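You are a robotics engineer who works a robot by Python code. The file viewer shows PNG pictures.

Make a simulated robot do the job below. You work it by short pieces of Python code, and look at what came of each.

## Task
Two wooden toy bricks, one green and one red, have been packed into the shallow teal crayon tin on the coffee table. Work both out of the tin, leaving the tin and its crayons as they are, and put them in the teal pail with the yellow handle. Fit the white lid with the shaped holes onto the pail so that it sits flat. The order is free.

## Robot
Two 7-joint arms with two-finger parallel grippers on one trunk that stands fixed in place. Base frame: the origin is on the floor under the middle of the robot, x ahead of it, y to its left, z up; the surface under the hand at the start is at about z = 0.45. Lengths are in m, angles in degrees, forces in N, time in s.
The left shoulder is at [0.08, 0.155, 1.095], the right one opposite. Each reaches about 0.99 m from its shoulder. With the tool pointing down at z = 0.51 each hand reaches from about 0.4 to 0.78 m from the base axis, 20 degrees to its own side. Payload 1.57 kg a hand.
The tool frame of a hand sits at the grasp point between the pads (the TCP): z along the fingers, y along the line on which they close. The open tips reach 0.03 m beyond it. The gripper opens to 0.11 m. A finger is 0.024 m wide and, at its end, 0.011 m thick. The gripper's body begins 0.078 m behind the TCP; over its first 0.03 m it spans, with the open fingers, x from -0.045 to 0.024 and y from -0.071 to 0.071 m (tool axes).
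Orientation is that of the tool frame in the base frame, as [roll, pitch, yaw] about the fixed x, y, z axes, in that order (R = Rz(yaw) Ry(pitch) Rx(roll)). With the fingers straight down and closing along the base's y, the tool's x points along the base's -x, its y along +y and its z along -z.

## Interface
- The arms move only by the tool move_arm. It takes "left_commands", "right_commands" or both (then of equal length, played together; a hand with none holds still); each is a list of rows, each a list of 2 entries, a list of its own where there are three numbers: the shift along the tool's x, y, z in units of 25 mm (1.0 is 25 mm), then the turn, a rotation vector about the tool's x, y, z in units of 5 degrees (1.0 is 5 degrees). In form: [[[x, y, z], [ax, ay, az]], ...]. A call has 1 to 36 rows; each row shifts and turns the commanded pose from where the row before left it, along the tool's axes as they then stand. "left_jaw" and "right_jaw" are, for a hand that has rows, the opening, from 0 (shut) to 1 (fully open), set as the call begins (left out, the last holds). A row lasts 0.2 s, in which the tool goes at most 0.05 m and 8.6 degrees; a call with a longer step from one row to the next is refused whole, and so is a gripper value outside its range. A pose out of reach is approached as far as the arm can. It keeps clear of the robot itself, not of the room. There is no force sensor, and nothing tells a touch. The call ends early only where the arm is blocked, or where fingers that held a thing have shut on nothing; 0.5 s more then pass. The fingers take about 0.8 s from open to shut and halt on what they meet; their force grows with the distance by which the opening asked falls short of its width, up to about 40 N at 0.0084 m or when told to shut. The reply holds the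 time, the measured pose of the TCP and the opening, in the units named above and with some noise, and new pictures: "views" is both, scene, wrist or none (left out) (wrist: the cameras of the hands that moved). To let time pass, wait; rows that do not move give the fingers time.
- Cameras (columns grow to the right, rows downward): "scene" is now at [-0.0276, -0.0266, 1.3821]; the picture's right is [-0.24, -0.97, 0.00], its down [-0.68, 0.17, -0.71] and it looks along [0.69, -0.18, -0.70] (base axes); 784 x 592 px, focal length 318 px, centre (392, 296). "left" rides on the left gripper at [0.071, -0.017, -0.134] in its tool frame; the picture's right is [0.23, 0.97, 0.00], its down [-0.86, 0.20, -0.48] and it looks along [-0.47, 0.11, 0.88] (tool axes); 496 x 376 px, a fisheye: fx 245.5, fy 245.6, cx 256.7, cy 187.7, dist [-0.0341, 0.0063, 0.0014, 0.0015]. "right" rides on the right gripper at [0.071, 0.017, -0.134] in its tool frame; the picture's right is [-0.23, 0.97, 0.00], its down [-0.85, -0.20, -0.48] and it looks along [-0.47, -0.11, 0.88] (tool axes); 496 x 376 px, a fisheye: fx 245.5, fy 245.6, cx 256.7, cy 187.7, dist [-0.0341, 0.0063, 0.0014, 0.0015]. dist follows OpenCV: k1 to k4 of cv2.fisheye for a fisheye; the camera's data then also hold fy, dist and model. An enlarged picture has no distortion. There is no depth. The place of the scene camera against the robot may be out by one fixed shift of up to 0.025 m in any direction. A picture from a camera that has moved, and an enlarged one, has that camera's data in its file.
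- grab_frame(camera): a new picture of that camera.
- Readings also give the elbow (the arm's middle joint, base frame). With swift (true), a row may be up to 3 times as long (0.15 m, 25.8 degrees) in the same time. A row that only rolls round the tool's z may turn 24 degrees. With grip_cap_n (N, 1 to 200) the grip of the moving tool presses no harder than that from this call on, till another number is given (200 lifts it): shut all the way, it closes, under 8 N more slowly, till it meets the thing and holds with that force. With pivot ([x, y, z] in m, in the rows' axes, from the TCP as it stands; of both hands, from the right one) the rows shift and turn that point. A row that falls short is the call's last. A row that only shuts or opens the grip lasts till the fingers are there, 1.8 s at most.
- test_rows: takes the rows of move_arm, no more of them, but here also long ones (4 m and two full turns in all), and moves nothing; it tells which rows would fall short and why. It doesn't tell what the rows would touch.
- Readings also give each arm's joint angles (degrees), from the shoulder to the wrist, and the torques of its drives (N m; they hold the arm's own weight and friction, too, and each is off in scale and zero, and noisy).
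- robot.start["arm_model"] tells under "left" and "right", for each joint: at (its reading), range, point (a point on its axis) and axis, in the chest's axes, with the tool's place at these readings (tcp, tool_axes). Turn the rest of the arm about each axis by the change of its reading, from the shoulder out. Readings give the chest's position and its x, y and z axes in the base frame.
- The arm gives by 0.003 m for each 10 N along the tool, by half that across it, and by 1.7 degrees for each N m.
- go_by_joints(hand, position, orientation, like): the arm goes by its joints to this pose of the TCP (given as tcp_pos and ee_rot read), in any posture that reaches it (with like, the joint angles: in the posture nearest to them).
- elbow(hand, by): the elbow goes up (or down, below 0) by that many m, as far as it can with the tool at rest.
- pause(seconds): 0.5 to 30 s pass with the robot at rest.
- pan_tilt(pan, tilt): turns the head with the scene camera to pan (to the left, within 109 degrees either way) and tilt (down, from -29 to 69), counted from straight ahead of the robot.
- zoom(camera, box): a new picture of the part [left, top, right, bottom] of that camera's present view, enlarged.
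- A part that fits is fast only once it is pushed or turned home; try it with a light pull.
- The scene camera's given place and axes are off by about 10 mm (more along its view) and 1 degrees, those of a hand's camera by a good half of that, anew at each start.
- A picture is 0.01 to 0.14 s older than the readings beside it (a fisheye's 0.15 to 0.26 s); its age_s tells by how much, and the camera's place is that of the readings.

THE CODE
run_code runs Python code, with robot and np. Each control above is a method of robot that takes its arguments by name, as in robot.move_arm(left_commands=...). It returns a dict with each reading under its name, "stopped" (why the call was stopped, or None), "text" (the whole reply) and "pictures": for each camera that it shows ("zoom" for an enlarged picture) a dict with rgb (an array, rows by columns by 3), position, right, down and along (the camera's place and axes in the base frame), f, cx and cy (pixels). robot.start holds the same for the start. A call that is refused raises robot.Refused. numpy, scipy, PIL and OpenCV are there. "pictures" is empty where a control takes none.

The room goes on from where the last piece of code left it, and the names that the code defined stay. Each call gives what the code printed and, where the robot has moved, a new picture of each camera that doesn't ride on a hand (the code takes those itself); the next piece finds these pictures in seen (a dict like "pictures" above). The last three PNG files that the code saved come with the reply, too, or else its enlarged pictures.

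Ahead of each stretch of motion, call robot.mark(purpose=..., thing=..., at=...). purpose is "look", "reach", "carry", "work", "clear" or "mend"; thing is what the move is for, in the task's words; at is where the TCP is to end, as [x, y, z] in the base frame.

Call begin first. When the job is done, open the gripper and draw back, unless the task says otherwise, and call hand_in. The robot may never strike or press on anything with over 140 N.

Request:
begin()

```text
The code runs in /workdir/runs/start0.
t: 0.0
left_tcp_pos: [0.5958, 0.2701, 0.7933]
left_ee_rot: [180.0, 0.0, -180.0]
left_opening: 0.11
left_joint angles: [11.3, 47.5, -3.0, 101.7, -13.8, 29.3, -1.3]
left_joint torques: [-3.38, -20.17, -0.58, -6.53, 0.1, 0.08, 0.17]
left_elbow: [0.388, 0.2557, 1.3172]
right_tcp_pos: [0.5289, -0.1612, 0.7986]
right_ee_rot: [-180.0, -0.1, 179.9]
right_opening: 0.11
right_joint angles: [-7.5, 43.7, -11.6, 117.8, -3.7, 18.8, 2.6]
right_joint torques: [-3.48, -19.93, -0.89, -4.98, 0.0, -0.04, 0.02]
right_elbow: [0.3782, -0.1639, 1.3559]
chest position: [0.0832, -0.0001, 1.1]
chest axes: [[1.0, 0.0, -0.0037], [0.0, 1.0, -0.0003], [0.0037, 0.0003, 1.0]]
head pan, tilt: [-14.2, 44.3]
at 0 s; pictures: scene
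```

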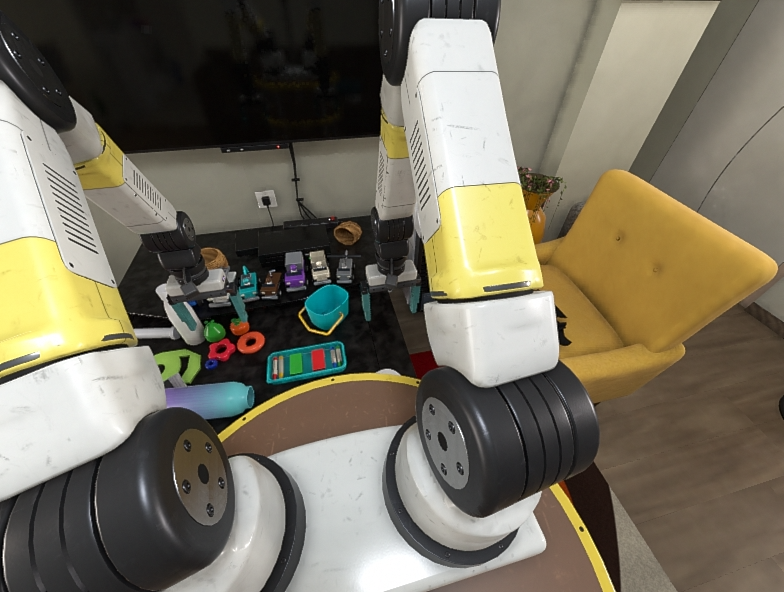

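```python
from PIL import Image
def sv(p,name): Image.fromarray(p['rgb']).save(name)
print(robot.start.keys())
print(robot.start['arm_model'])
z=robot.zoom(camera='scene',box=[240,260,420,400]); sv(z['pictures']['zoom'],'z.png')
print(z['text'])
for c in ['left','right']:
    r=robot.grab_frame(camera=c); p=r['pictures'][c]; sv(p,c+'.png'); print({k:v for k,v in p.items() if k!='rgb'})
```

```text
dict_keys(['stopped', 'text', 't', 'left_tcp_pos', 'left_ee_rot', 'left_opening', 'left_joint angles', 'left_joint torques', 'left_elbow', 'right_tcp_pos', 'right_ee_rot', 'right_opening', 'right_joint angles', 'right_joint torques', 'right_elbow', 'chest position', 'chest axes', 'head pan, tilt', 'pictures', 'arm_model'])
{'left': {'at': [11.3, 47.46, -2.95, 101.67, -13.82, 29.31, -1.28], 'range': [[-129.0, 129.0], [-84.0, 118.0], [-147.0, 147.0], [2.0, 147.0], [-164.0, 164.0], [-115.0, 115.0], [-172.0, 172.0]], 'point': [[-0.0035, 0.1308, -0.1526], [-0.0041, 0.1546, -0.0045], [0.0807, 0.184, 0.0716], [0.3036, 0.2551, 0.2203], [0.391, 0.2663, 0.1422], [0.5083, 0.2691, -0.0632], [0.5088, 0.2691, -0.1332]], 'axis': [[-0.0037, 0.159, 0.9873], [-0.1953, 0.9682, -0.1566], [-0.7201, -0.25, -0.6473], [-0.2293, 0.9662, -0.118], [-0.4957, -0.0116, 0.8684], [-0.0226, 0.9997, 0.0005], [-0.0072, -0.0006, 1.0]], 'slides': [False, False, False, False, False, False, False], 'tcp': [0.51, 0.2692, -0.3062], 'tool_axes': [[-1.0, -0.0002, -0.0072], [-0.0002, 1.0, 0.0006], [0.0072, 0.0006, -1.0]]}, 'right': {'at': [-7.52, 43.7, -11.57, 117.85, -3.72, 18.79, 2.62], 'range': [[-129.0, 129.0], [-84.0, 118.0], [-147.0, 147.0], [2.0, 147.0], [-164.0, 164.0], [-115.0, 115.0], [-172.0, 172.0]], 'point': [[-0.0035, -0.1314, -0.1527], [-0.0041, -0.1554, -0.0046], [0.0762, -0.1584, 0.0813], [0.2916, -0.1655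, 0.2557], [0.3645, -0.1647, 0.1631], [0.442, -0.1611, -0.0603], [0.4425, -0.1611, -0.1303]], 'axis': [[0.0037, 0.1596, -0.9872], [-0.1315, 0.9787, 0.1578], [0.6822, -0.0262, 0.7307], [0.0155, 0.9997, 0.0213], [0.3277, 0.0151, -0.9446], [-0.0457, 0.999, 0.0001], [0.0064, 0.0004, -1.0]], 'slides': [False, False, False, False, False, False, False], 'tcp': [0.4436, -0.161, -0.3033], 'tool_axes': [[-1.0, -0.0001, -0.0064], [-0.0001, 1.0, 0.0004], [0.0064, 0.0004, -1.0]]}}
4.23 times; it has an f, cx and cy of its own
{'position': array([0.5235, 0.2549, 0.9279]), 'right': array([-0.2269,  0.9739,  0.001 ]), 'down': array([0.8553, 0.1988, 0.4784]), 'along': array([ 0.4657,  0.1094, -0.8781]), 'f': 245.5, 'cx': 256.7, 'cy': 187.7, 'fy': 245.6, 'dist': array([-0.0341,  0.0063,  0.0014,  0.0015]), 'model': 'fisheye', 'age_s': 0.226}
{'position': array([ 0.4584, -0.1449,  0.9313]), 'right': array([ 0.2275,  0.9738, -0.0011]), 'down': array([ 0.8556, -0.1994,  0.4776]), 'along': array([ 0.4649, -0.1096, -0.8785]), 'f': 245.5, 'cx': 256.7, 'cy': 187.7, 'fy': 245.6, 'dist': array([-0.0341,  0.0063,  0.0014,  0.0015]), 'model': 'fisheye', 'age_s': 0.174}
at 0 s; pictures: z.png, left.png, right.png
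```

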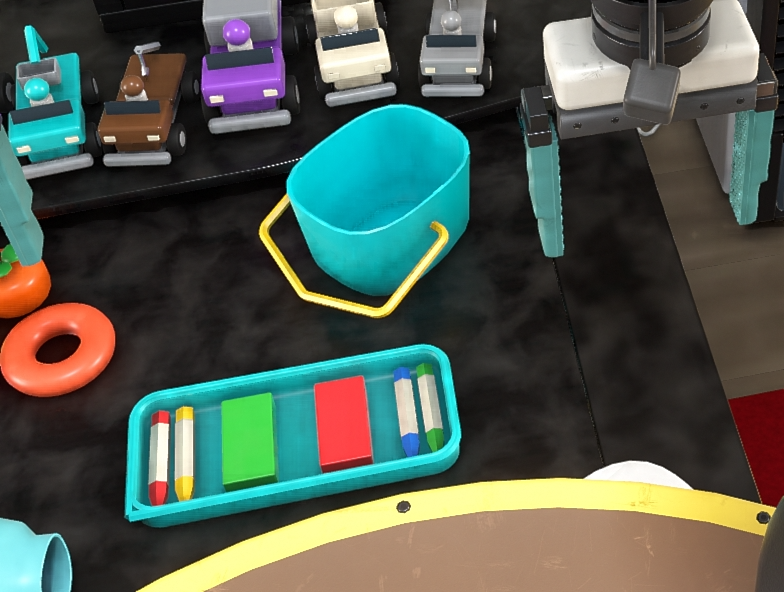

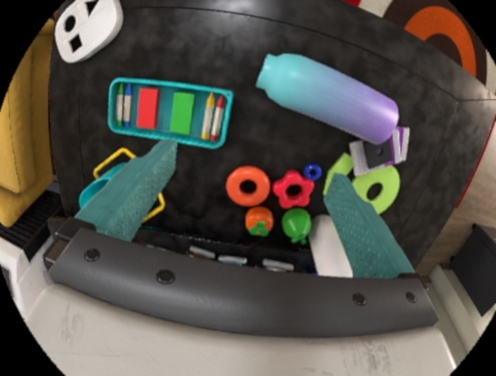

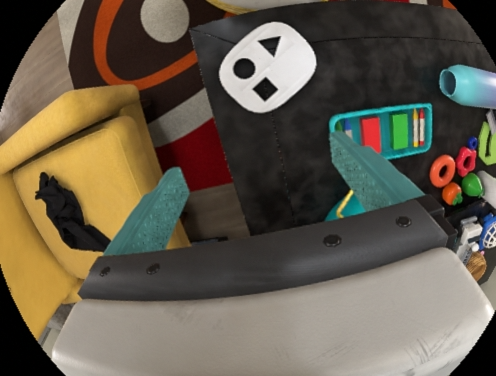

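```python
import cv2
from scipy.spatial.transform import Rotation as Rot
P={}
def zoom(cam,box,name):
    z=robot.zoom(camera=cam,box=box); p=z['pictures']['zoom']; P[name]=p; sv(p,name+'.png'); print(name,p['rgb'].shape,{k:(np.round(v,4) if not isinstance(v,str) else v) for k,v in p.items() if k!='rgb'}); return p
def grab(cam,name):
    z=robot.grab_frame(camera=cam); p=z['pictures'][cam]; P[name]=p; sv(p,name+'.png'); return p
def ray(p,u,v):
    if isinstance(p,str): p=P[p]
    if p.get('model')=='fisheye':
        K=np.array([[p['f'],0,p['cx']],[0,p['fy'],p['cy']],[0,0,1]])
        x,y=cv2.fisheye.undistortPoints(np.array([[[u,v]]],float),K,np.array(p['dist'],float))[0,0]
    else:
        x=(u-p['cx'])/p['f']; y=(v-p['cy'])/p.get('fy',p['f'])
    d=np.array(p['right'])*x+np.array(p['down'])*y+np.array(p['along'])
    return np.array(p['position']),d/np.linalg.norm(d)
def onz(p,u,v,z):
    o,d=ray(p,u,v); return o+d*(z-o[2])/d[2]
def tri(*obs):
    A=np.zeros((3,3));b=np.zeros(3);R=[]
    for o in obs:
        c,d=ray(*o);M=np.eye(3)-np.outer(d,d);A+=M;b+=M@c;R.append((c,M))
    x=np.linalg.solve(A,b)
    return x,[float(np.linalg.norm(M@(x-c))) for c,M in R]
def proj(p,X):
    if isinstance(p,str): p=P[p]
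    X=np.atleast_2d(X)-np.array(p['position'])
    c=np.stack([X@np.array(p['right']),X@np.array(p['down']),X@np.array(p['along'])],1)
    if p.get('model')=='fisheye':
        r=np.hypot(c[:,0],c[:,1]);th=np.arctan2(r,c[:,2]);k=p['dist']
        td=th*(1+k[0]*th**2+k[1]*th**4+k[2]*th**6+k[3]*th**8)
        return np.stack([p['cx']+p['f']*td*c[:,0]/r,p['cy']+p['fy']*td*c[:,1]/r],1)
    return np.stack([p['cx']+p['f']*c[:,0]/c[:,2],p['cy']+p.get('fy',p['f'])*c[:,1]/c[:,2]],1)
np.set_printoptions(precision=4,suppress=True)
zoom('right',[200,10,340,125],'r_lid')
zoom('left',[100,60,245,170],'l_tin')
zoom('right',[320,85,445,180],'r_tin')
```

```text
r_lid (496, 496, 3) {'position': array([ 0.4584, -0.1449,  0.9313]), 'right': array([ 0.2275,  0.9738, -0.0011]), 'down': array([ 0.8556, -0.1994,  0.4776]), 'along': array([ 0.4649, -0.1096, -0.8785]), 'f': np.float64(663.7), 'cx': np.float64(196.8), 'cy': np.float64(653.4), 'age_s': np.float64(0.174)}
l_tin (496, 496, 3) {'position': array([0.5235, 0.2549, 0.9279]), 'right': array([-0.2269,  0.9739,  0.001 ]), 'down': array([0.8553, 0.1988, 0.4784]), 'along': array([ 0.4657,  0.1094, -0.8781]), 'f': np.float64(606.5), 'cx': np.float64(524.7), 'cy': np.float64(483.5), 'age_s': np.float64(0.226)}
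r_tin (496, 496, 3) {'position': array([ 0.4584, -0.1449,  0.9313]), 'right': array([ 0.2275,  0.9738, -0.0011]), 'down': array([ 0.8556, -0.1994,  0.4776]), 'along': array([ 0.4649, -0.1096, -0.8785]), 'f': np.float64(599.8), 'cx': np.float64(-158.7), 'cy': np.float64(435.9), 'age_s': np.float64(0.174)}
at 0 s; pictures: r_lid.png, l_tin.png, r_tin.png
```

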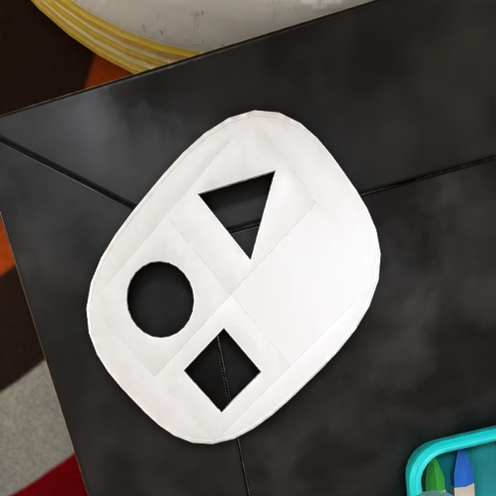

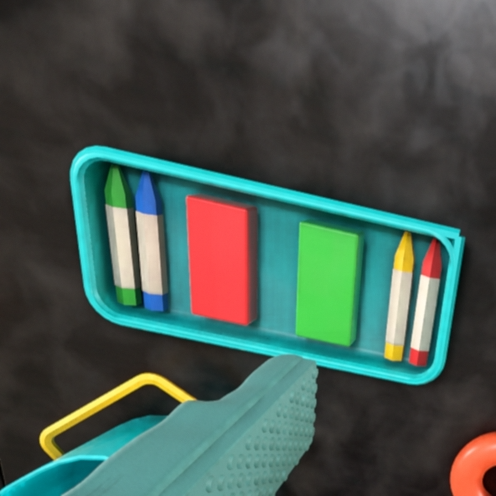

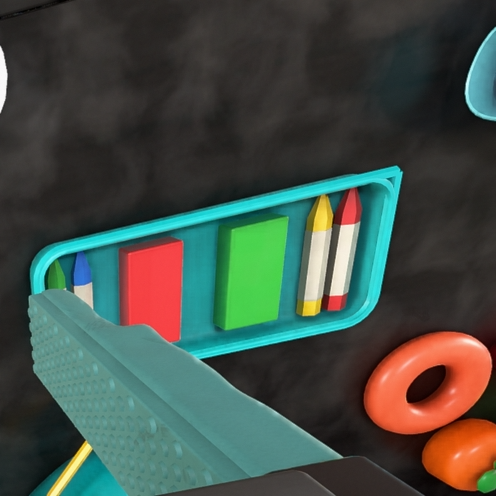

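```python
zoom('scene',[255,325,355,400],'s_tin')
zoom('scene',[280,272,370,340],'s_pail')
zoom('left',[40,0,140,75],'l_lid')
```

```text
s_tin (592, 784, 3) {'position': array([-0.0276, -0.0266,  1.3821]), 'right': array([-0.2446, -0.9696,  0.0012]), 'down': array([-0.6796,  0.1705, -0.7135]), 'along': array([ 0.6916, -0.1753, -0.7007]), 'f': np.float64(2495.4), 'cx': np.float64(1074.1), 'cy': np.float64(-225.4), 'age_s': np.float64(0.027)}
s_pail (592, 784, 3) {'position': array([-0.0276, -0.0266,  1.3821]), 'right': array([-0.2446, -0.9696,  0.0012]), 'down': array([-0.6796,  0.1705, -0.7135]), 'along': array([ 0.6916, -0.1753, -0.7007]), 'f': np.float64(2771.0), 'cx': np.float64(975.3), 'cy': np.float64(208.9), 'age_s': np.float64(0.027)}
l_lid (496, 496, 3) {'position': array([0.5235, 0.2549, 0.9279]), 'right': array([-0.2269,  0.9739,  0.001 ]), 'down': array([0.8553, 0.1988, 0.4784]), 'along': array([ 0.4657,  0.1094, -0.8781]), 'f': np.float64(311.1), 'cx': np.float64(667.0), 'cy': np.float64(667.0), 'age_s': np.float64(0.226)}
at 0 s; pictures: s_tin.png, s_pail.png, l_lid.png
```

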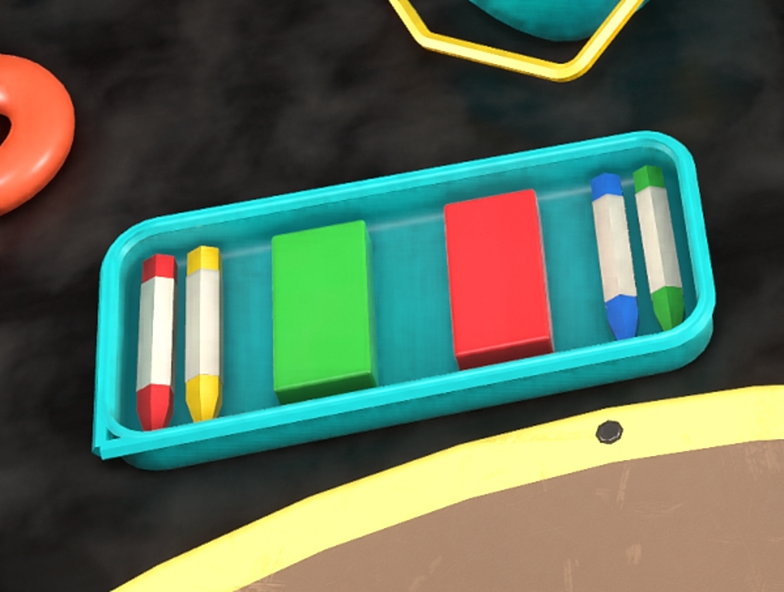

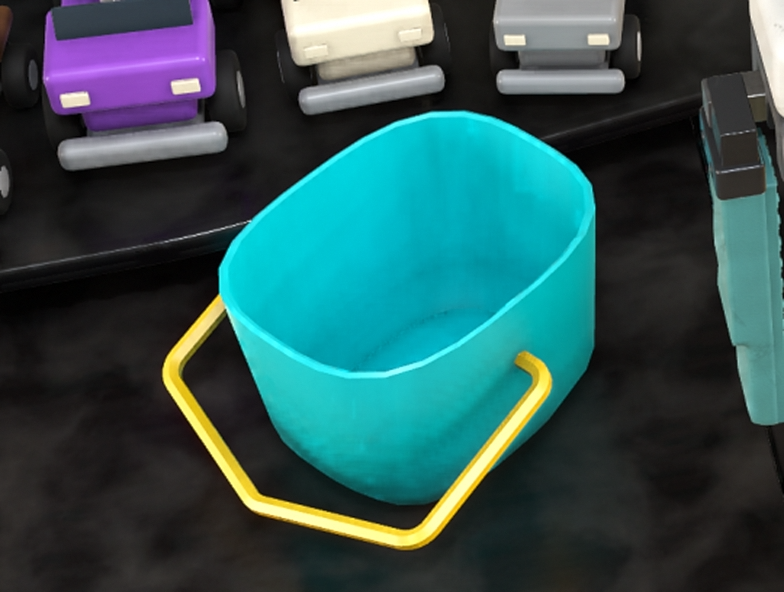

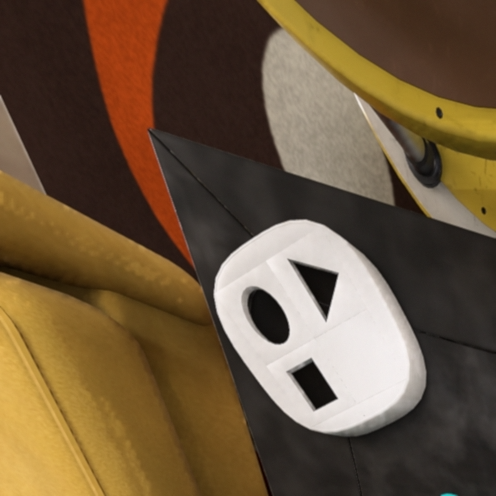

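```python
G={'nr':[(372,372),(300,221),(231,226)],'nl':[(276,390),(361,235),(289,215)],'fl':[(272,236),(351,346),(278,320)],'fr':[(364,220),(296,336),(225,330)]}
for k,v in G.items():
    print('G',k,tri(('l_tin',*v[1]),('r_tin',*v[2])),tri(('s_tin',*v[0]),('l_tin',*v[1]),('r_tin',*v[2])))
Rr={'nr':[(548,339),(186,195),(127,251)],'nl':[(456,356),(249,208),(183,239)],'fl':[(445,204),(249,325)],'fr':[(535,189),(191,315)]}
for k,v in Rr.items():
    if len(v)==3: print('R',k,tri(('l_tin',*v[1]),('r_tin',*v[2])))
    print('R',k,tri(('s_tin',*v[0]),('l_tin',*v[1])))
print('tin corner',tri(('l_tin',463,233),('r_tin',402,168)),tri(('l_tin',463,233),('r_tin',402,168),('s_tin',97,452)))
for a,b in [((275,170),(339,275)),((198,195),(288,257)),((251,260),(327,322)),((223,328),(310,358)),((261,371),(338,398)),((221,412),(315,411)),((184,371),(286,371))]:
    print('lid',tri(('r_lid',*a),('l_lid',*b)))
print('table seam',tri(('r_lid',247,490),('l_lid',358,480)))
```

```text
G nr (array([0.597 , 0.1141, 0.474 ]), [0.0016106842158874995, 0.0016106842158877723]) (array([0.5967, 0.1155, 0.4731]), [0.0023792356573668237, 0.0026790805454291757, 0.001198758709691755])
G nl (array([0.5978, 0.1554, 0.4725]), [0.0004687575797877777, 0.0004687575797878502]) (array([0.5978, 0.156 , 0.472 ]), [0.00099805266246943, 0.0009803617864668267, 0.0003211542185505645])
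G fl (array([0.6783, 0.1561, 0.473 ]), [0.0004203803037812563, 0.00042038030378129416]) (array([0.6782, 0.1565, 0.4718]), [0.0012249611437838317, 0.0011487799462483329, 0.00030885272701874716])
G fr (array([0.6783, 0.1156, 0.4739]), [0.0017195014749626907, 0.001719501474962532]) (array([0.6781, 0.1164, 0.4719]), [0.0023595265116924742, 0.0030170782124412884, 0.000691479258470889])
R nr (array([0.5975, 0.0393, 0.4762]), [0.0017810550483727708, 0.001781055048372903])
R nr (array([0.5962, 0.042 , 0.4755]), [0.004296627348293841, 0.004296627348293874])
R nl (array([0.5973, 0.08  , 0.475 ]), [0.0007264832513139086, 0.0007264832513141024])
R nl (array([0.5965, 0.0814, 0.474 ]), [0.0024461465411006796, 0.0024461465411004715])
R fl (array([0.6789, 0.0811, 0.4706]), [0.0023539999454683836, 0.0023539999454686342])
R fr (array([0.6791, 0.0407, 0.4712]), [0.0043249992785573815, 0.004324999278557573])
tin corner (array([0.5807, 0.2248, 0.4773]), [0.00042819186081326563, 0.0004281918608131478]) (array([0.5808, 0.2253, 0.478 ]), [0.0007639900048213591, 0.0009225387775726097, 0.0013345450616554576])
lid (array([ 0.412 , -0.0909,  0.4891]), [0.0010547516874195272, 0.0010547516874194617])
lid (array([ 0.4121, -0.1339,  0.4895]), [0.00038858983702312535, 0.00038858983702309645])
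lid (array([ 0.4498, -0.1114,  0.4885]), [0.00047126411977224745, 0.00047126411977208065])
lid (array([ 0.4818, -0.1346,  0.4899]), [0.001826046399450586, 0.0018260463994504857])
lid (array([ 0.5104, -0.1167,  0.4877]), [0.0016124562710691463, 0.001612456271069308])
lid (array([ 0.5285, -0.1458,  0.4862]), [0.001536581125879662, 0.0015365811258797094])
lid (array([ 0.4991, -0.1629,  0.4894]), [0.0013319267204853346, 0.0013319267204853023])
table seam (array([ 0.5915, -0.1391,  0.4561]), [0.0035446679601271536, 0.00354466796012731])
at 0 s; pictures: none, as the robot has not moved
```

```python
zoom('left',[70,140,175,235],'l_pail')
zoom('left',[62,15,128,70],'l_lid2')
zoom('right',[310,175,380,235],'r_pail')
```

```text
l_pail (496, 496, 3) {'position': array([0.5235, 0.2549, 0.9279]), 'right': array([-0.2269,  0.9739,  0.001 ]), 'down': array([0.8553, 0.1988, 0.4784]), 'along': array([ 0.4657,  0.1094, -0.8781]), 'f': np.float64(762.6), 'cx': np.float64(760.5), 'cy': np.float64(248.6), 'age_s': np.float64(0.226)}
l_lid2 (496, 496, 3) {'position': array([0.5235, 0.2549, 0.9279]), 'right': array([-0.2269,  0.9739,  0.001 ]), 'down': array([0.8553, 0.1988, 0.4784]), 'along': array([ 0.4657,  0.1094, -0.8781]), 'f': np.float64(636.0), 'cx': np.float64(909.1), 'cy': np.float64(839.9), 'age_s': np.float64(0.226)}
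r_pail (496, 496, 3) {'position': array([ 0.4584, -0.1449,  0.9313]), 'right': array([ 0.2275,  0.9738, -0.0011]), 'down': array([ 0.8556, -0.1994,  0.4776]), 'along': array([ 0.4649, -0.1096, -0.8785]), 'f': np.float64(1449.2), 'cx': np.float64(-321.1), 'cy': np.float64(132.8), 'age_s': np.float64(0.174)}
at 0 s; pictures: l_pail.png, l_lid2.png, r_pail.png
```

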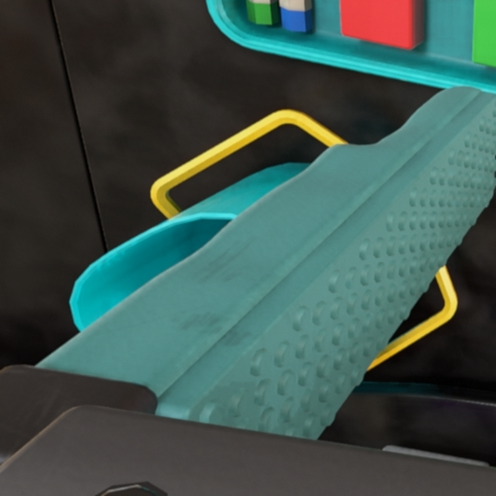

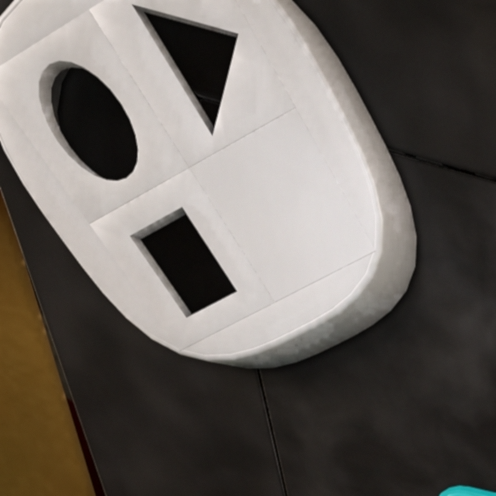

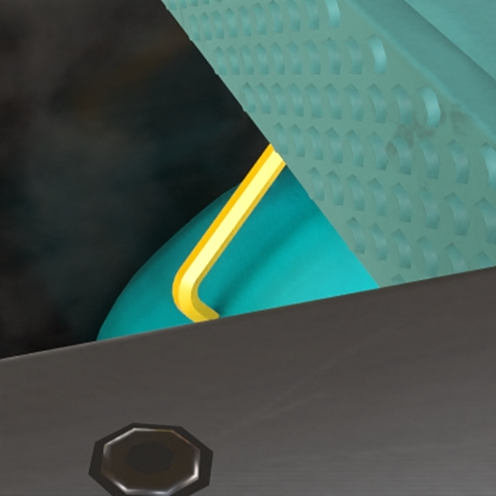

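```python
print(tri(('s_pail',543,376),('r_pail',183,293),('l_pail',158,192)))
print(tri(('s_pail',415,541),('l_pail',290,115)))
print(tri(('s_pail',170,370),('l_pail',450,310)))
rim_s=[(219,272),(228,246),(262,210),(320,166),(380,130),(430,113),(467,111),(510,123),(560,150),(588,178),(595,205),(586,235),(555,272),(510,311),(460,347),(420,367),(385,377),(345,377),(290,361),(245,331),(223,300)]
for z in [0.55,0.56,0.57,0.58,0.59]:
    pts=np.array([onz('s_pail',u,v,z) for u,v in rim_s])
    rect=cv2.minAreaRect((pts[:,:2]*1000).astype(np.float32)); print(z,rect)
    im=P['l_pail']['rgb'].copy() if z==0.55 else im
    q=proj('l_pail',pts)
    cv2.polylines(im,[np.round(q).astype(np.int32)],True,(255,int((z-0.55)*6000),0),1)
Image.fromarray(im).resize((992,992)).save('o.png')
lid_r=[(254,110),(280,113),(302,124),(335,160),(362,198),(377,232),(381,258),(376,285),(360,318),(320,367),(275,412),(238,438),(215,444),(190,442),(162,431),(125,392),(98,355),(88,327),(87,303),(93,275),(110,243),(150,190),(200,140),(228,118)]
pts=np.array([onz('r_lid',u,v,0.488) for u,v in lid_r]);print(cv2.minAreaRect((pts[:,:2]*1000).astype(np.float32)))
for u,v in [(160,261),(160,337),(127,299),(194,299)]: print(onz('r_lid',u,v,0.489))
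for n,a,b in [('yel tip',(407,232),(324,194)),('yel end',(394,361),(309,316)),('blue',(146,172),(82,251))]:
    print(n,tri(('l_tin',*a),('r_tin',*b)))
print(onz('l_tin',154,311,0.46),onz('l_tin',165,305,0.46),onz('l_tin',385,355,0.46))
```

```text
(array([ 0.777 , -0.0427,  0.5199]), [0.004627864997549232, 0.001095862139401764, 0.005179237243096847])
(array([0.7269, 0.0183, 0.489 ]), [0.004609650627998395, 0.004609650627998158])
(array([0.8509, 0.1134, 0.4843]), [0.0031348155675602475, 0.003134815567560234])
0.55 ((834.3128662109375, 2.313018798828125), (126.38628387451172, 157.6717529296875), 39.36702346801758)
0.56 ((823.95458984375, 1.965606689453125), (124.86737823486328, 155.77691650390625), 39.36702346801758)
0.57 ((813.5962524414062, 1.61810302734375), (123.34845733642578, 153.88204956054688), 39.36701583862305)
0.58 ((803.2379760742188, 1.2706069946289062), (121.82963562011719, 151.9871826171875), 39.36702346801758)
0.59 ((792.8795776367188, 0.9231491088867188), (120.31072998046875, 150.0923309326172), 39.36701583862305)
((463.5820617675781, -126.59544372558594), (135.47940063476562, 168.6945343017578), 31.970701217651367)
[ 0.438  -0.1623  0.489 ]
[ 0.4762 -0.1723  0.489 ]
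[ 0.4522 -0.1861  0.489 ]
[ 0.4612 -0.1477  0.489 ]
yel tip (array([0.5906, 0.1849, 0.4628]), [0.00015221480769447499, 0.00015221480769458533])
yel end (array([0.6864, 0.1877, 0.4612]), [0.0006903646881326718, 0.0006903646881325563])
blue (array([0.5913, 0.0096, 0.4684]), [0.0009235493939185434, 0.000923549393918596])
[0.69   0.0048 0.46  ] [0.6835 0.0132 0.46  ] [0.6843 0.1799 0.46  ]
at 0 s; pictures: o.png
```

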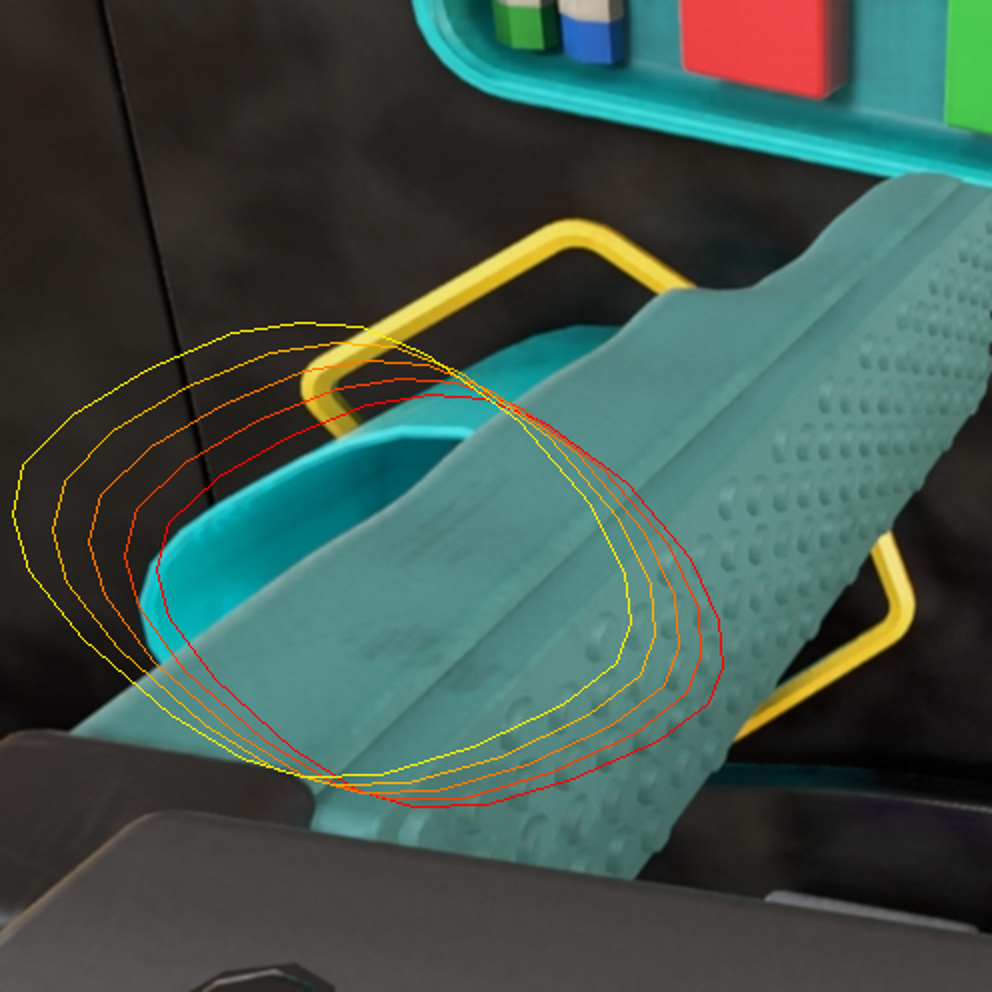

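```python
zoom('scene',[350,265,430,325],'s_rf')
zoom('scene',[160,265,270,350],'s_lf')
zoom('right',[100,120,420,270],'r_f')
```

```text
s_rf (592, 784, 3) {'position': array([-0.0276, -0.0266,  1.3821]), 'right': array([-0.2446, -0.9696,  0.0012]), 'down': array([-0.6796,  0.1705, -0.7135]), 'along': array([ 0.6916, -0.1753, -0.7007]), 'f': np.float64(3119.3), 'cx': np.float64(411.6), 'cy': np.float64(305.8), 'age_s': np.float64(0.027)}
s_lf (592, 784, 3) {'position': array([-0.0276, -0.0266,  1.3821]), 'right': array([-0.2446, -0.9696,  0.0012]), 'down': array([-0.6796,  0.1705, -0.7135]), 'along': array([ 0.6916, -0.1753, -0.7007]), 'f': np.float64(2216.8), 'cx': np.float64(1624.8), 'cy': np.float64(215.9), 'age_s': np.float64(0.027)}
r_f (496, 496, 3) {'position': array([ 0.4584, -0.1449,  0.9313]), 'right': array([ 0.2275,  0.9738, -0.0011]), 'down': array([ 0.8556, -0.1994,  0.4776]), 'along': array([ 0.4649, -0.1096, -0.8785]), 'f': np.float64(302.0), 'cx': np.float64(240.5), 'cy': np.float64(235.5), 'age_s': np.float64(0.174)}
at 0 s; pictures: s_rf.png, s_lf.png, r_f.png
```

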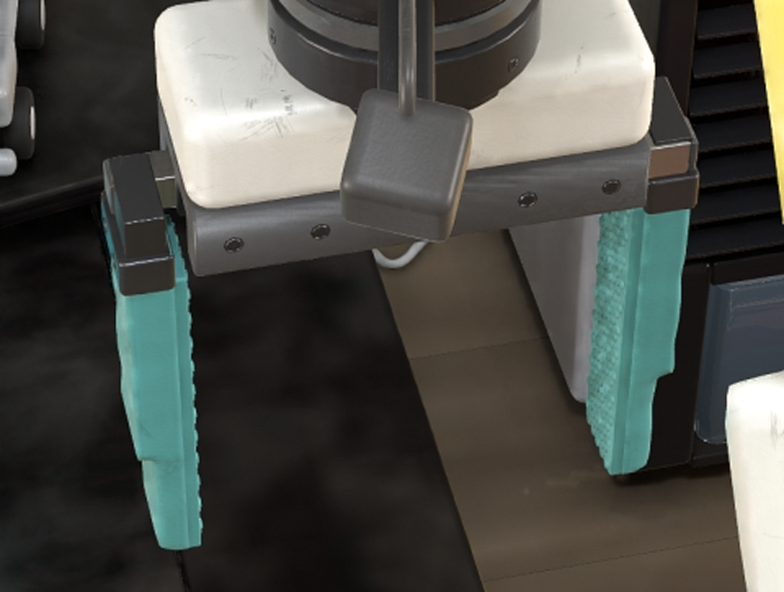

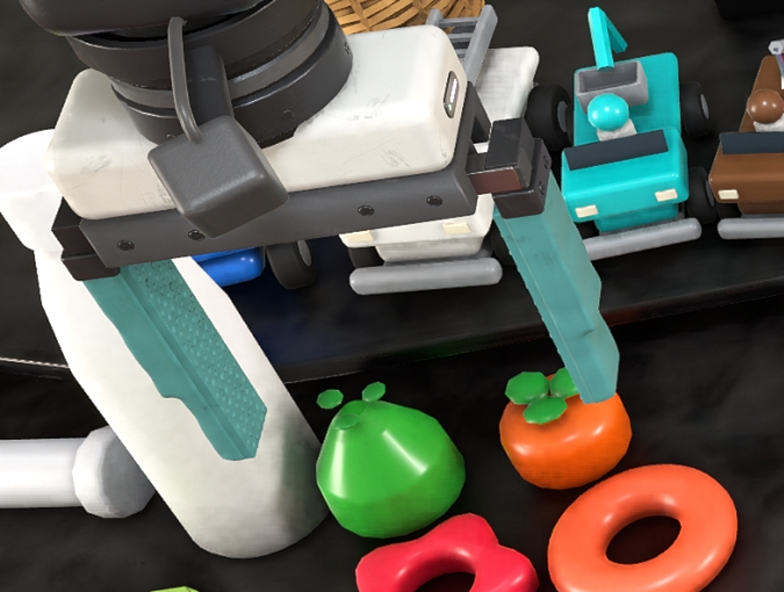

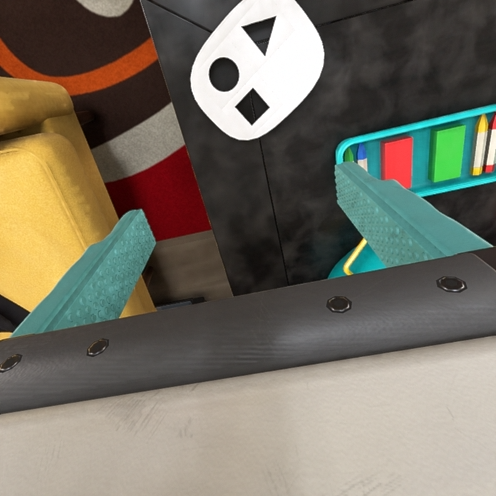

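```python
R0=np.diag([-1.,1,-1])
def ori(yaw=0,lean=0,roll=0):
    # fingers lean outward (toward heading yaw) by lean
    return Rot.from_euler('z',yaw,degrees=True).as_matrix()@Rot.from_euler('y',-lean,degrees=True).as_matrix()@R0@Rot.from_euler('z',roll,degrees=True).as_matrix()
def pose(r,h): return np.array(r[h+'_tcp_pos']),Rot.from_euler('xyz',r[h+'_ee_rot'],degrees=True).as_matrix()
last=robot.start
CMD={h:pose(last,h) for h in ['left','right']}
def plan(start,wps,blend=0.03,vmax=0.04,wmax=7.5,vend=0.012,vstart=0.015,acc=0.012):
    ps=[np.array(start[0],float)]+[np.array(w[0],float) for w in wps]
    Rs=[Rot.from_matrix(start[1])]+[Rot.from_matrix(w[1]) for w in wps]
    k=vmax/np.radians(wmax)
    X=np.array([np.r_[p,k*(R*Rs[0].inv()).as_rotvec()] for p,R in zip(ps,Rs)])
    nrm=lambda d:np.maximum(np.linalg.norm(d[...,:3],axis=-1),np.linalg.norm(d[...,3:],axis=-1))
    pts=[X[0]]
    for i in range(1,len(X)-1):
        b=blend[i-1] if hasattr(blend,'__len__') else blend
        a=X[i-1]-X[i];c=X[i+1]-X[i]
        A=X[i]+a*min(0.5,b/max(nrm(a),1e-9));C=X[i]+c*min(0.5,b/max(nrm(c),1e-9))
        for t in np.linspace(0,1,15): pts.append((1-t)**2*A+2*t*(1-t)*X[i]+t*t*C)
    pts.append(X[-1]);pts=np.array(pts)
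    s=np.r_[0,np.cumsum(nrm(np.diff(pts,axis=0)))];L=s[-1]
    n=1
    while True:
        i=np.arange(n);v=np.minimum(vmax,np.minimum(vstart+acc*i,vend+acc*(n-1-i)))
        if v.sum()>=L:break
        n+=1
    ss=np.cumsum(v)*L/v.sum()
    Y=np.array([np.interp(ss,s,pts[:,j]) for j in range(6)]).T
    rows=[];p=ps[0];R=Rs[0];poses=[]
    for y in Y:
        R2=Rot.from_rotvec(y[3:]/k)*Rs[0]
        rows.append([(R.inv().apply(y[:3]-p)/0.025).tolist(),((R.inv()*R2).as_rotvec(degrees=True)/5).tolist()])
        p=y[:3];R=R2;poses.append((p,R.as_matrix()))
    return rows,poses
def test(h,wps,**k):
    rows,_=plan(CMD[h],wps,**k)
    if len(rows)>36: rows,_=plan(CMD[h],wps,vmax=0.1,wmax=20,vend=.1,vstart=.1)
    r=robot.test_rows(**{h+'_commands':rows}); return len(rows),r['text']
ZR=[[0,0,0],[0,0,0]]
def show(r,hs=('left','right')):
    print('t',r['t'],'stopped',r['stopped'])
    for h in hs: print(h,r[h+'_tcp_pos'],r[h+'_ee_rot'],r[h+'_opening'],'q',r[h+'_joint angles'],'tau',r[h+'_joint torques'],'err mm',np.round((pose(r,h)[0]-CMD[h][0])*1000,1))
def go(h,wps,jaw=None,cap=None,**k):
    global last
    rows,poses=plan(CMD[h],wps,**k) if wps else ([ZR],[CMD[h]])
    a={h+'_commands':rows}
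    if jaw is not None:a[h+'_jaw']=jaw/0.11
    if cap is not None:a['grip_cap_n']=cap
    last=robot.move_arm(**a)
    CMD[h]=poses[-1] if not last['stopped'] else pose(last,h)
    show(last,[h]);return last
for h,yaw in [('left',-12),('right',12)]:
    for lean in [25,30,35,40]:
        R=ori(yaw,lean);tip=np.array([0.838,-0.005,0.478]);p=tip-0.03*R[:,2]
        print(h,lean,test(h,[(p+[-0.03,0,0.13],R),(p,R)]))
for lean in [10,15,20,25]:
    R=ori(39,lean);p=np.array([0.813,-0.019,0.55])-0.015*R[:,2]
    print('lid place',lean,test('right',[(p+[0,0,0.06],R),(p,R)]))
    R=ori(31,lean);p=np.array([0.44,-0.137,0.487])-0.015*R[:,2]
    print('lid pick',lean,test('right',[(p+[0,0,0.06],R),(p,R)]))
def fingers(p,R,op):
    L=[]
    for s in (1,-1):
        for z in (0.03,0.0):
            L.append(np.array([p+R@np.array([x,s*(op/2+t),z]) for x,t in [(.012,0),(.012,.011),(-.012,.011),(-.012,0)]]))
    return L
def overlay(name,polys,out='o.png',sc=2,col=(255,0,255)):
    im=cv2.resize(P[name]['rgb'],None,fx=sc,fy=sc,interpolation=cv2.INTER_CUBIC)
    for pl in polys:
        q=(proj(name,pl)+0.5)*sc-0.5
        cv2.polylines(im,[np.round(q*16).astype(np.int32)],True,col,1,cv2.LINE_AA,4)
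    Image.fromarray(im).save(out)
overlay('r_f',fingers(*CMD['right'],0.11),'o1.png')
overlay('s_rf',fingers(*CMD['right'],0.11),'o2.png',1)
zoom('left',[100,110,420,270],'l_f')
overlay('l_f',fingers(*CMD['left'],0.11),'o3.png')
import os; os.remove('l_f.png')
```

```text
left 25 (15, 'left hand would fall short: row 14, 15 (row 14: the arm is stretched; short by 0.004 m and 0.0 degrees; no clear posture reaches the last pose from here)')
left 30 (15, 'every row is in reach')
left 35 (15, 'every row is in reach')
left 40 (15, 'every row is in reach')
right 25 (15, 'right hand would fall short: row 14, 15 (row 14: the arm is stretched; short by 0.003 m and 0.0 degrees; no clear posture reaches the last pose from here)')
right 30 (15, 'every row is in reach')
right 35 (15, 'every row is in reach')
right 40 (15, 'every row is in reach')
lid place 10 (13, 'right hand would fall short: row 11, 12, 13 (row 11: the arm is stretched; short by 0.011 m and 1.0 degrees; no clear posture reaches the last pose from here; it does with the tool turned by [-3.0, -30.0, -4.0] degrees about the base axes)')
lid pick 10 (11, 'every row is in reach')
lid place 15 (13, 'right hand would fall short: row 13 (row 13: the arm is stretched; short by 0.009 m and 0.0 degrees; no clear posture reaches the last pose from here; it does with the tool turned by [-3.0, -29.0, -5.0] degrees about the base axes)')
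lid pick 15 (11, 'every row is in reach')
lid place 20 (13, 'every row is in reach')
lid pick 20 (11, 'every row is in reach')
lid place 25 (13, 'every row is in reach')
lid pick 25 (11, 'every row is in reach')
l_f (496, 496, 3) {'position': array([0.5235, 0.2549, 0.9279]), 'right': array([-0.2269,  0.9739,  0.001 ]), 'down': array([0.8553, 0.1988, 0.4784]), 'along': array([ 0.4657,  0.1094, -0.8781]), 'f': np.float64(302.0), 'cx': np.float64(240.5), 'cy': np.float64(243.9), 'age_s': np.float64(0.226)}
at 0 s; pictures: scene, o1.png, o2.png, o3.png
```

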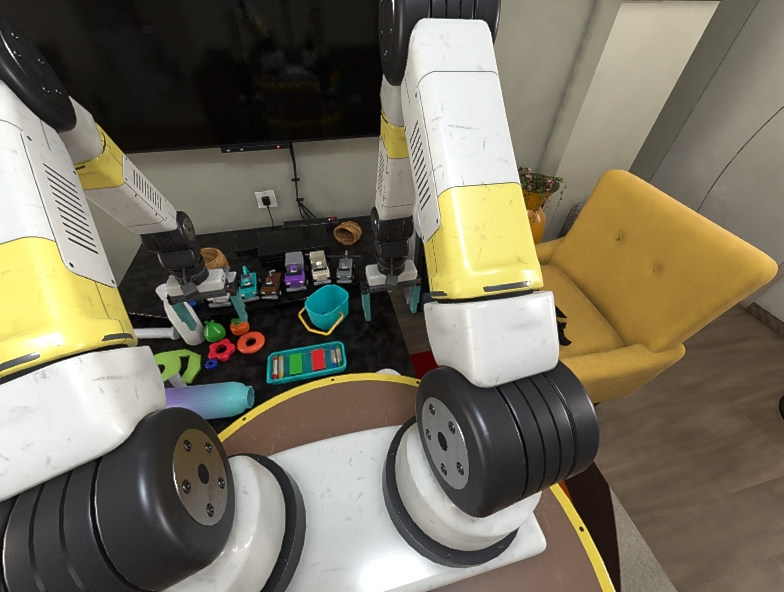

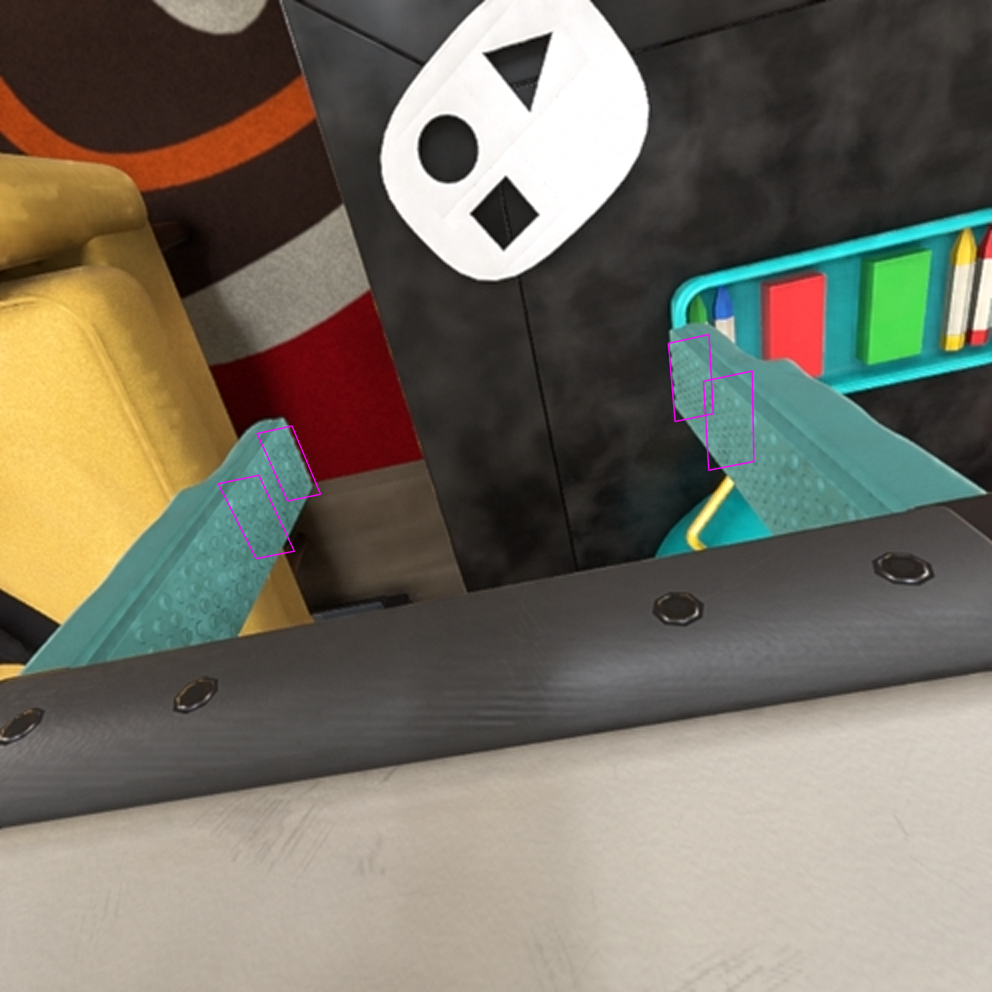

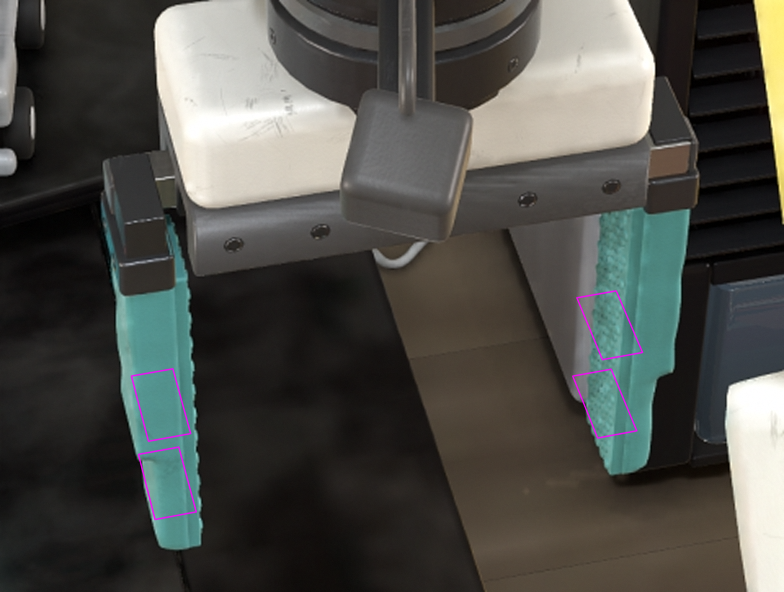

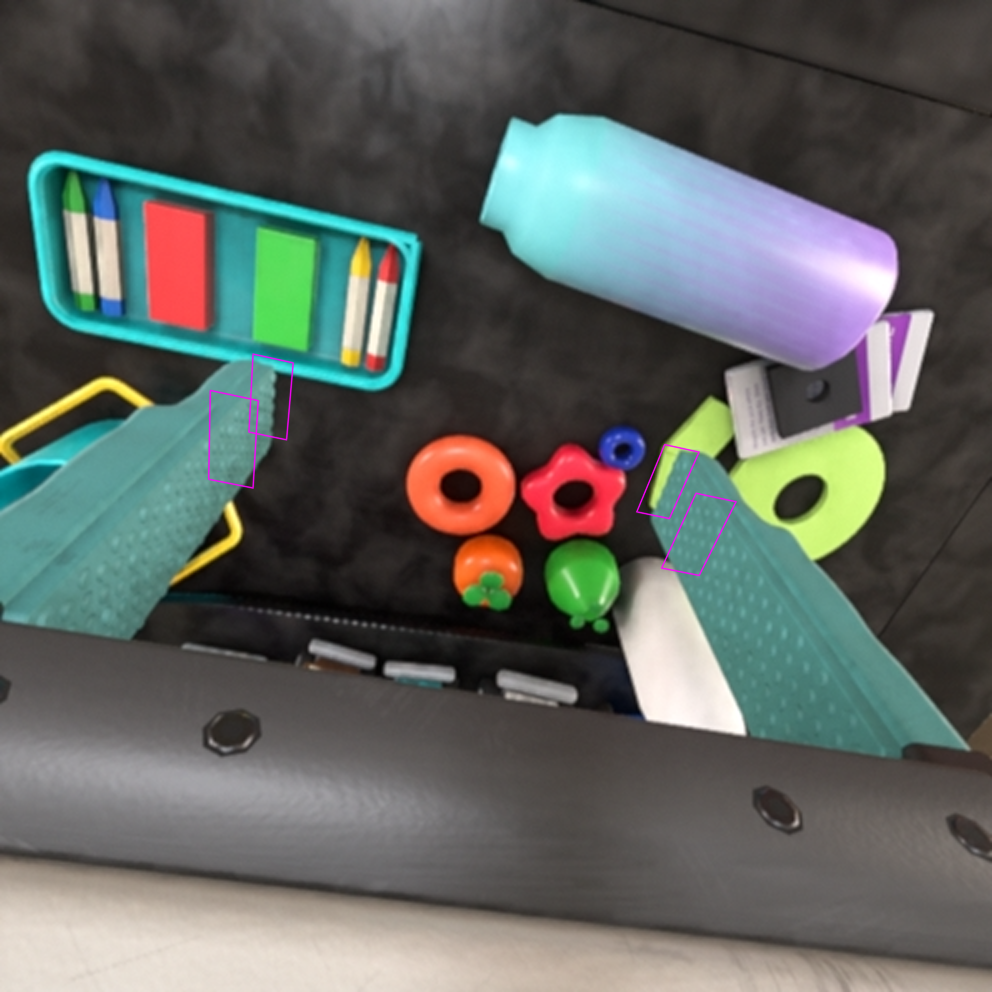

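```python
Rg=ori(0,10); tipg=np.array([0.638,0.1355,0.460]); pg=tipg-0.03*Rg[:,2]
robot.mark(purpose='reach',thing='green brick',at=pg.tolist())
go('left',[(pg+[0,0,0.12],Rg),(pg+[0,0,0.05],Rg)],jaw=0.052,blend=0.06)
POSE={}
for n in ['l_tin','l_lid','l_lid2','l_pail','l_f']:POSE[n]=pose(robot.start,'left')
for n in ['r_tin','r_lid','r_pail','r_f']:POSE[n]=pose(robot.start,'right')
zoom('left',[160,70,360,240],'l_g1');POSE['l_g1']=pose(last,'left')
gb=np.array([[0.597,0.1145,0.473],[0.5975,0.1555,0.473],[0.6783,0.156,0.473],[0.6783,0.1155,0.473]])
overlay('l_g1',fingers(*pose(last,'left'),last['left_opening'])+[gb]+fingers(pg,Rg,last['left_opening'])[::2],'o1.png')
zoom('scene',[240,280,360,400],'s_g1')
```

```text
t 2.4 stopped None
left [0.6328, 0.1344, 0.5395] [-179.8, 9.9, -179.8] 0.0518 q [-3.2, 83.0, -9.0, 84.7, -9.8, 2.5, 12.0] tau [-3.98, -22.53, -0.49, -3.43, 0.02, -0.03, 0.09] err mm [ 0.  -1.1 -0. ]
l_g1 (496, 496, 3) {'position': array([0.539 , 0.1205, 0.6584]), 'right': array([-0.2266,  0.9731, -0.042 ]), 'down': array([0.7591, 0.2034, 0.6184]), 'along': array([ 0.6102,  0.1082, -0.7848]), 'f': np.float64(517.2), 'cx': np.float64(238.4), 'cy': np.float64(334.4), 'age_s': np.float64(0.224)}
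s_g1 (592, 784, 3) {'position': array([-0.0273, -0.0272,  1.3821]), 'right': array([-0.2447, -0.9696,  0.0009]), 'down': array([-0.6798,  0.1709, -0.7132]), 'along': array([ 0.6914, -0.1751, -0.7009]), 'f': np.float64(1570.2), 'cx': np.float64(845.9), 'cy': np.float64(78.9), 'age_s': np.float64(0.025)}
at 2 s; pictures: scene, l_g1.png, o1.png, s_g1.png
```

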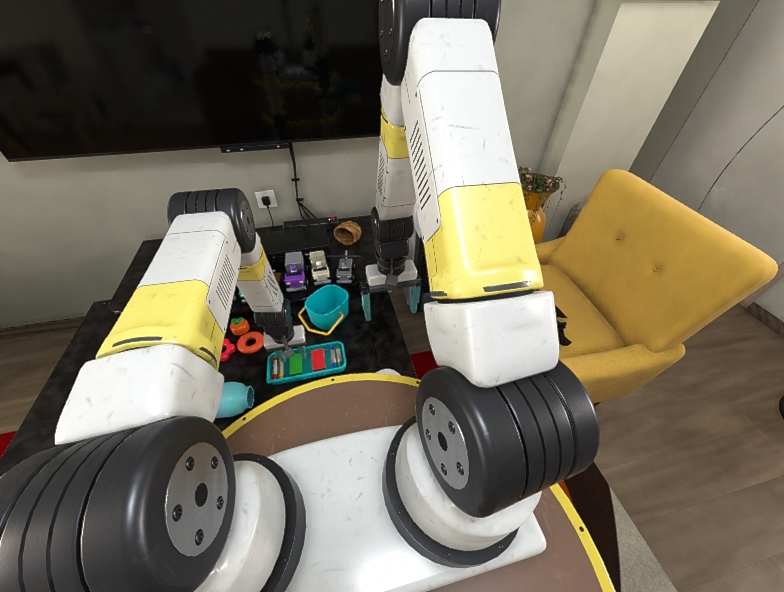

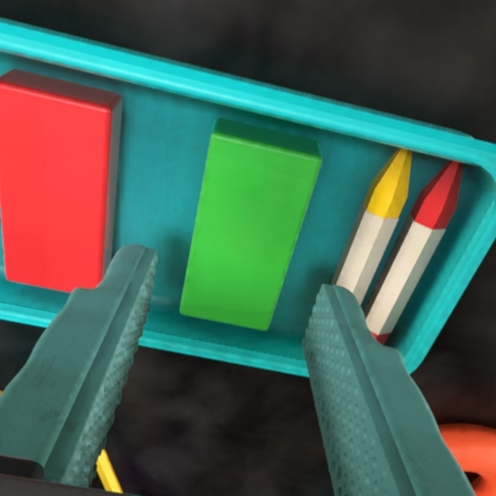

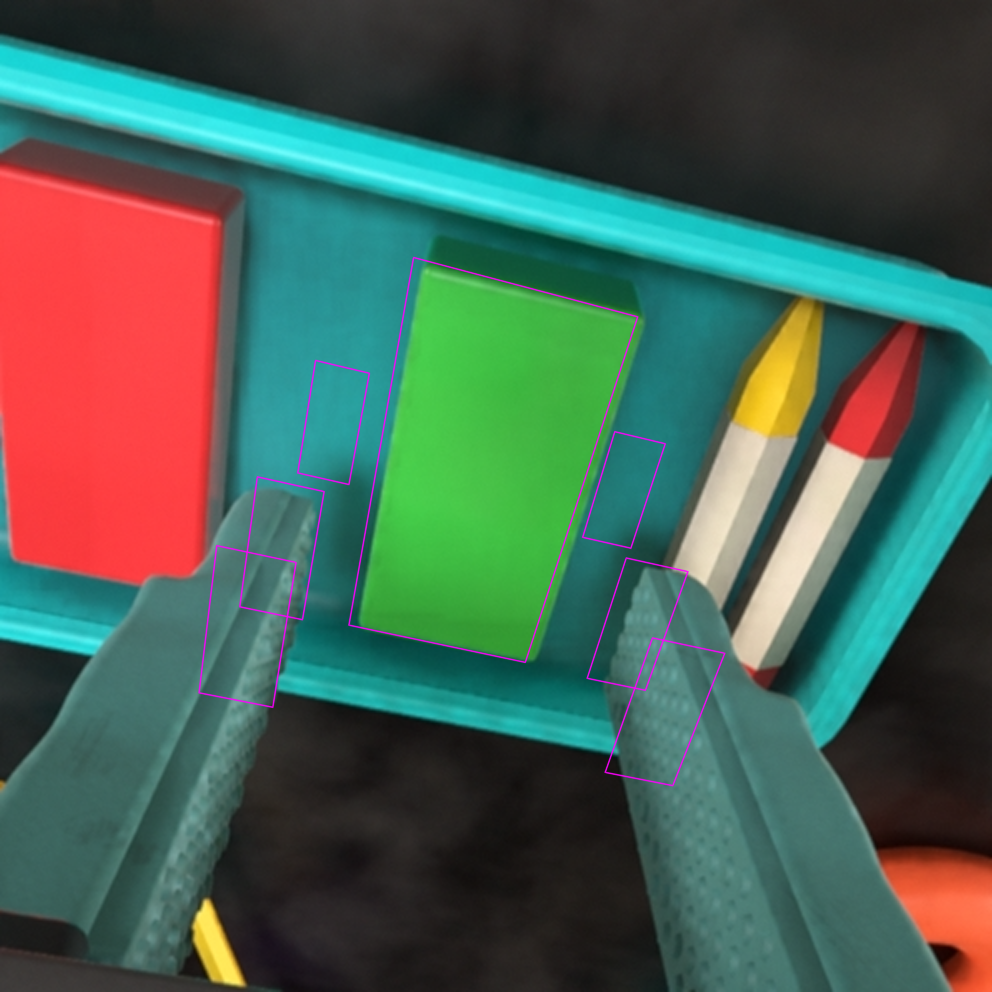

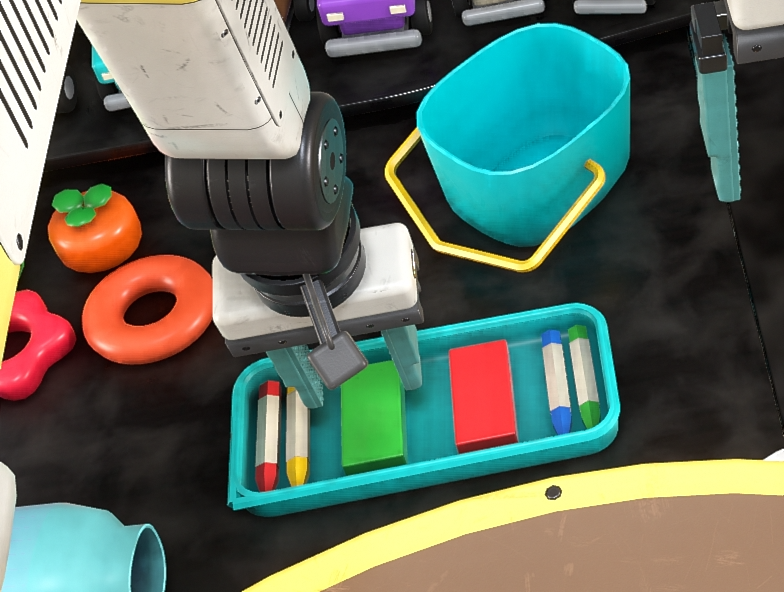

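```python
for k,uv in zip(['nr','nl','fl','fr'],[(211,132),(322,159),(267,331),(180,313)]):
    print(k,tri(('l_g1',*uv),('l_tin',*G[k][1]),('r_tin',*G[k][2])))
o,d=ray('l_g1',218,117);print(o+d*(0.597-o[0])/d[0])
o,d=ray('l_g1',123,95);print(o+d*(0.597-o[0])/d[0])
o,d=ray('l_g1',111,110);print(o+d*(0.597-o[0])/d[0])
print(onz('l_g1',360,208,0.461),onz('l_g1',333,280,0.461))
```

```text
nr (array([0.5972, 0.115 , 0.4737]), [0.0014152406244870431, 0.001801600528281842, 0.001781591693158203])
nl (array([0.5978, 0.156 , 0.4726]), [0.0009908115401214862, 0.000792507441630692, 0.0006160499626851657])
fl (array([0.6783, 0.1569, 0.4728]), [0.0013498747668235422, 0.0010015717280898021, 0.0006316877339415886])
fr (array([0.6785, 0.1166, 0.4731]), [0.0016268234775522537, 0.0023203262292222733, 0.001499599051569406])
[0.597  0.1175 0.4568]
[0.597  0.0824 0.4594]
[0.597  0.0826 0.4788]
[0.6165 0.1805 0.461 ] [0.6515 0.1815 0.461 ]
at 2 s; pictures: none, as the robot has not moved
```

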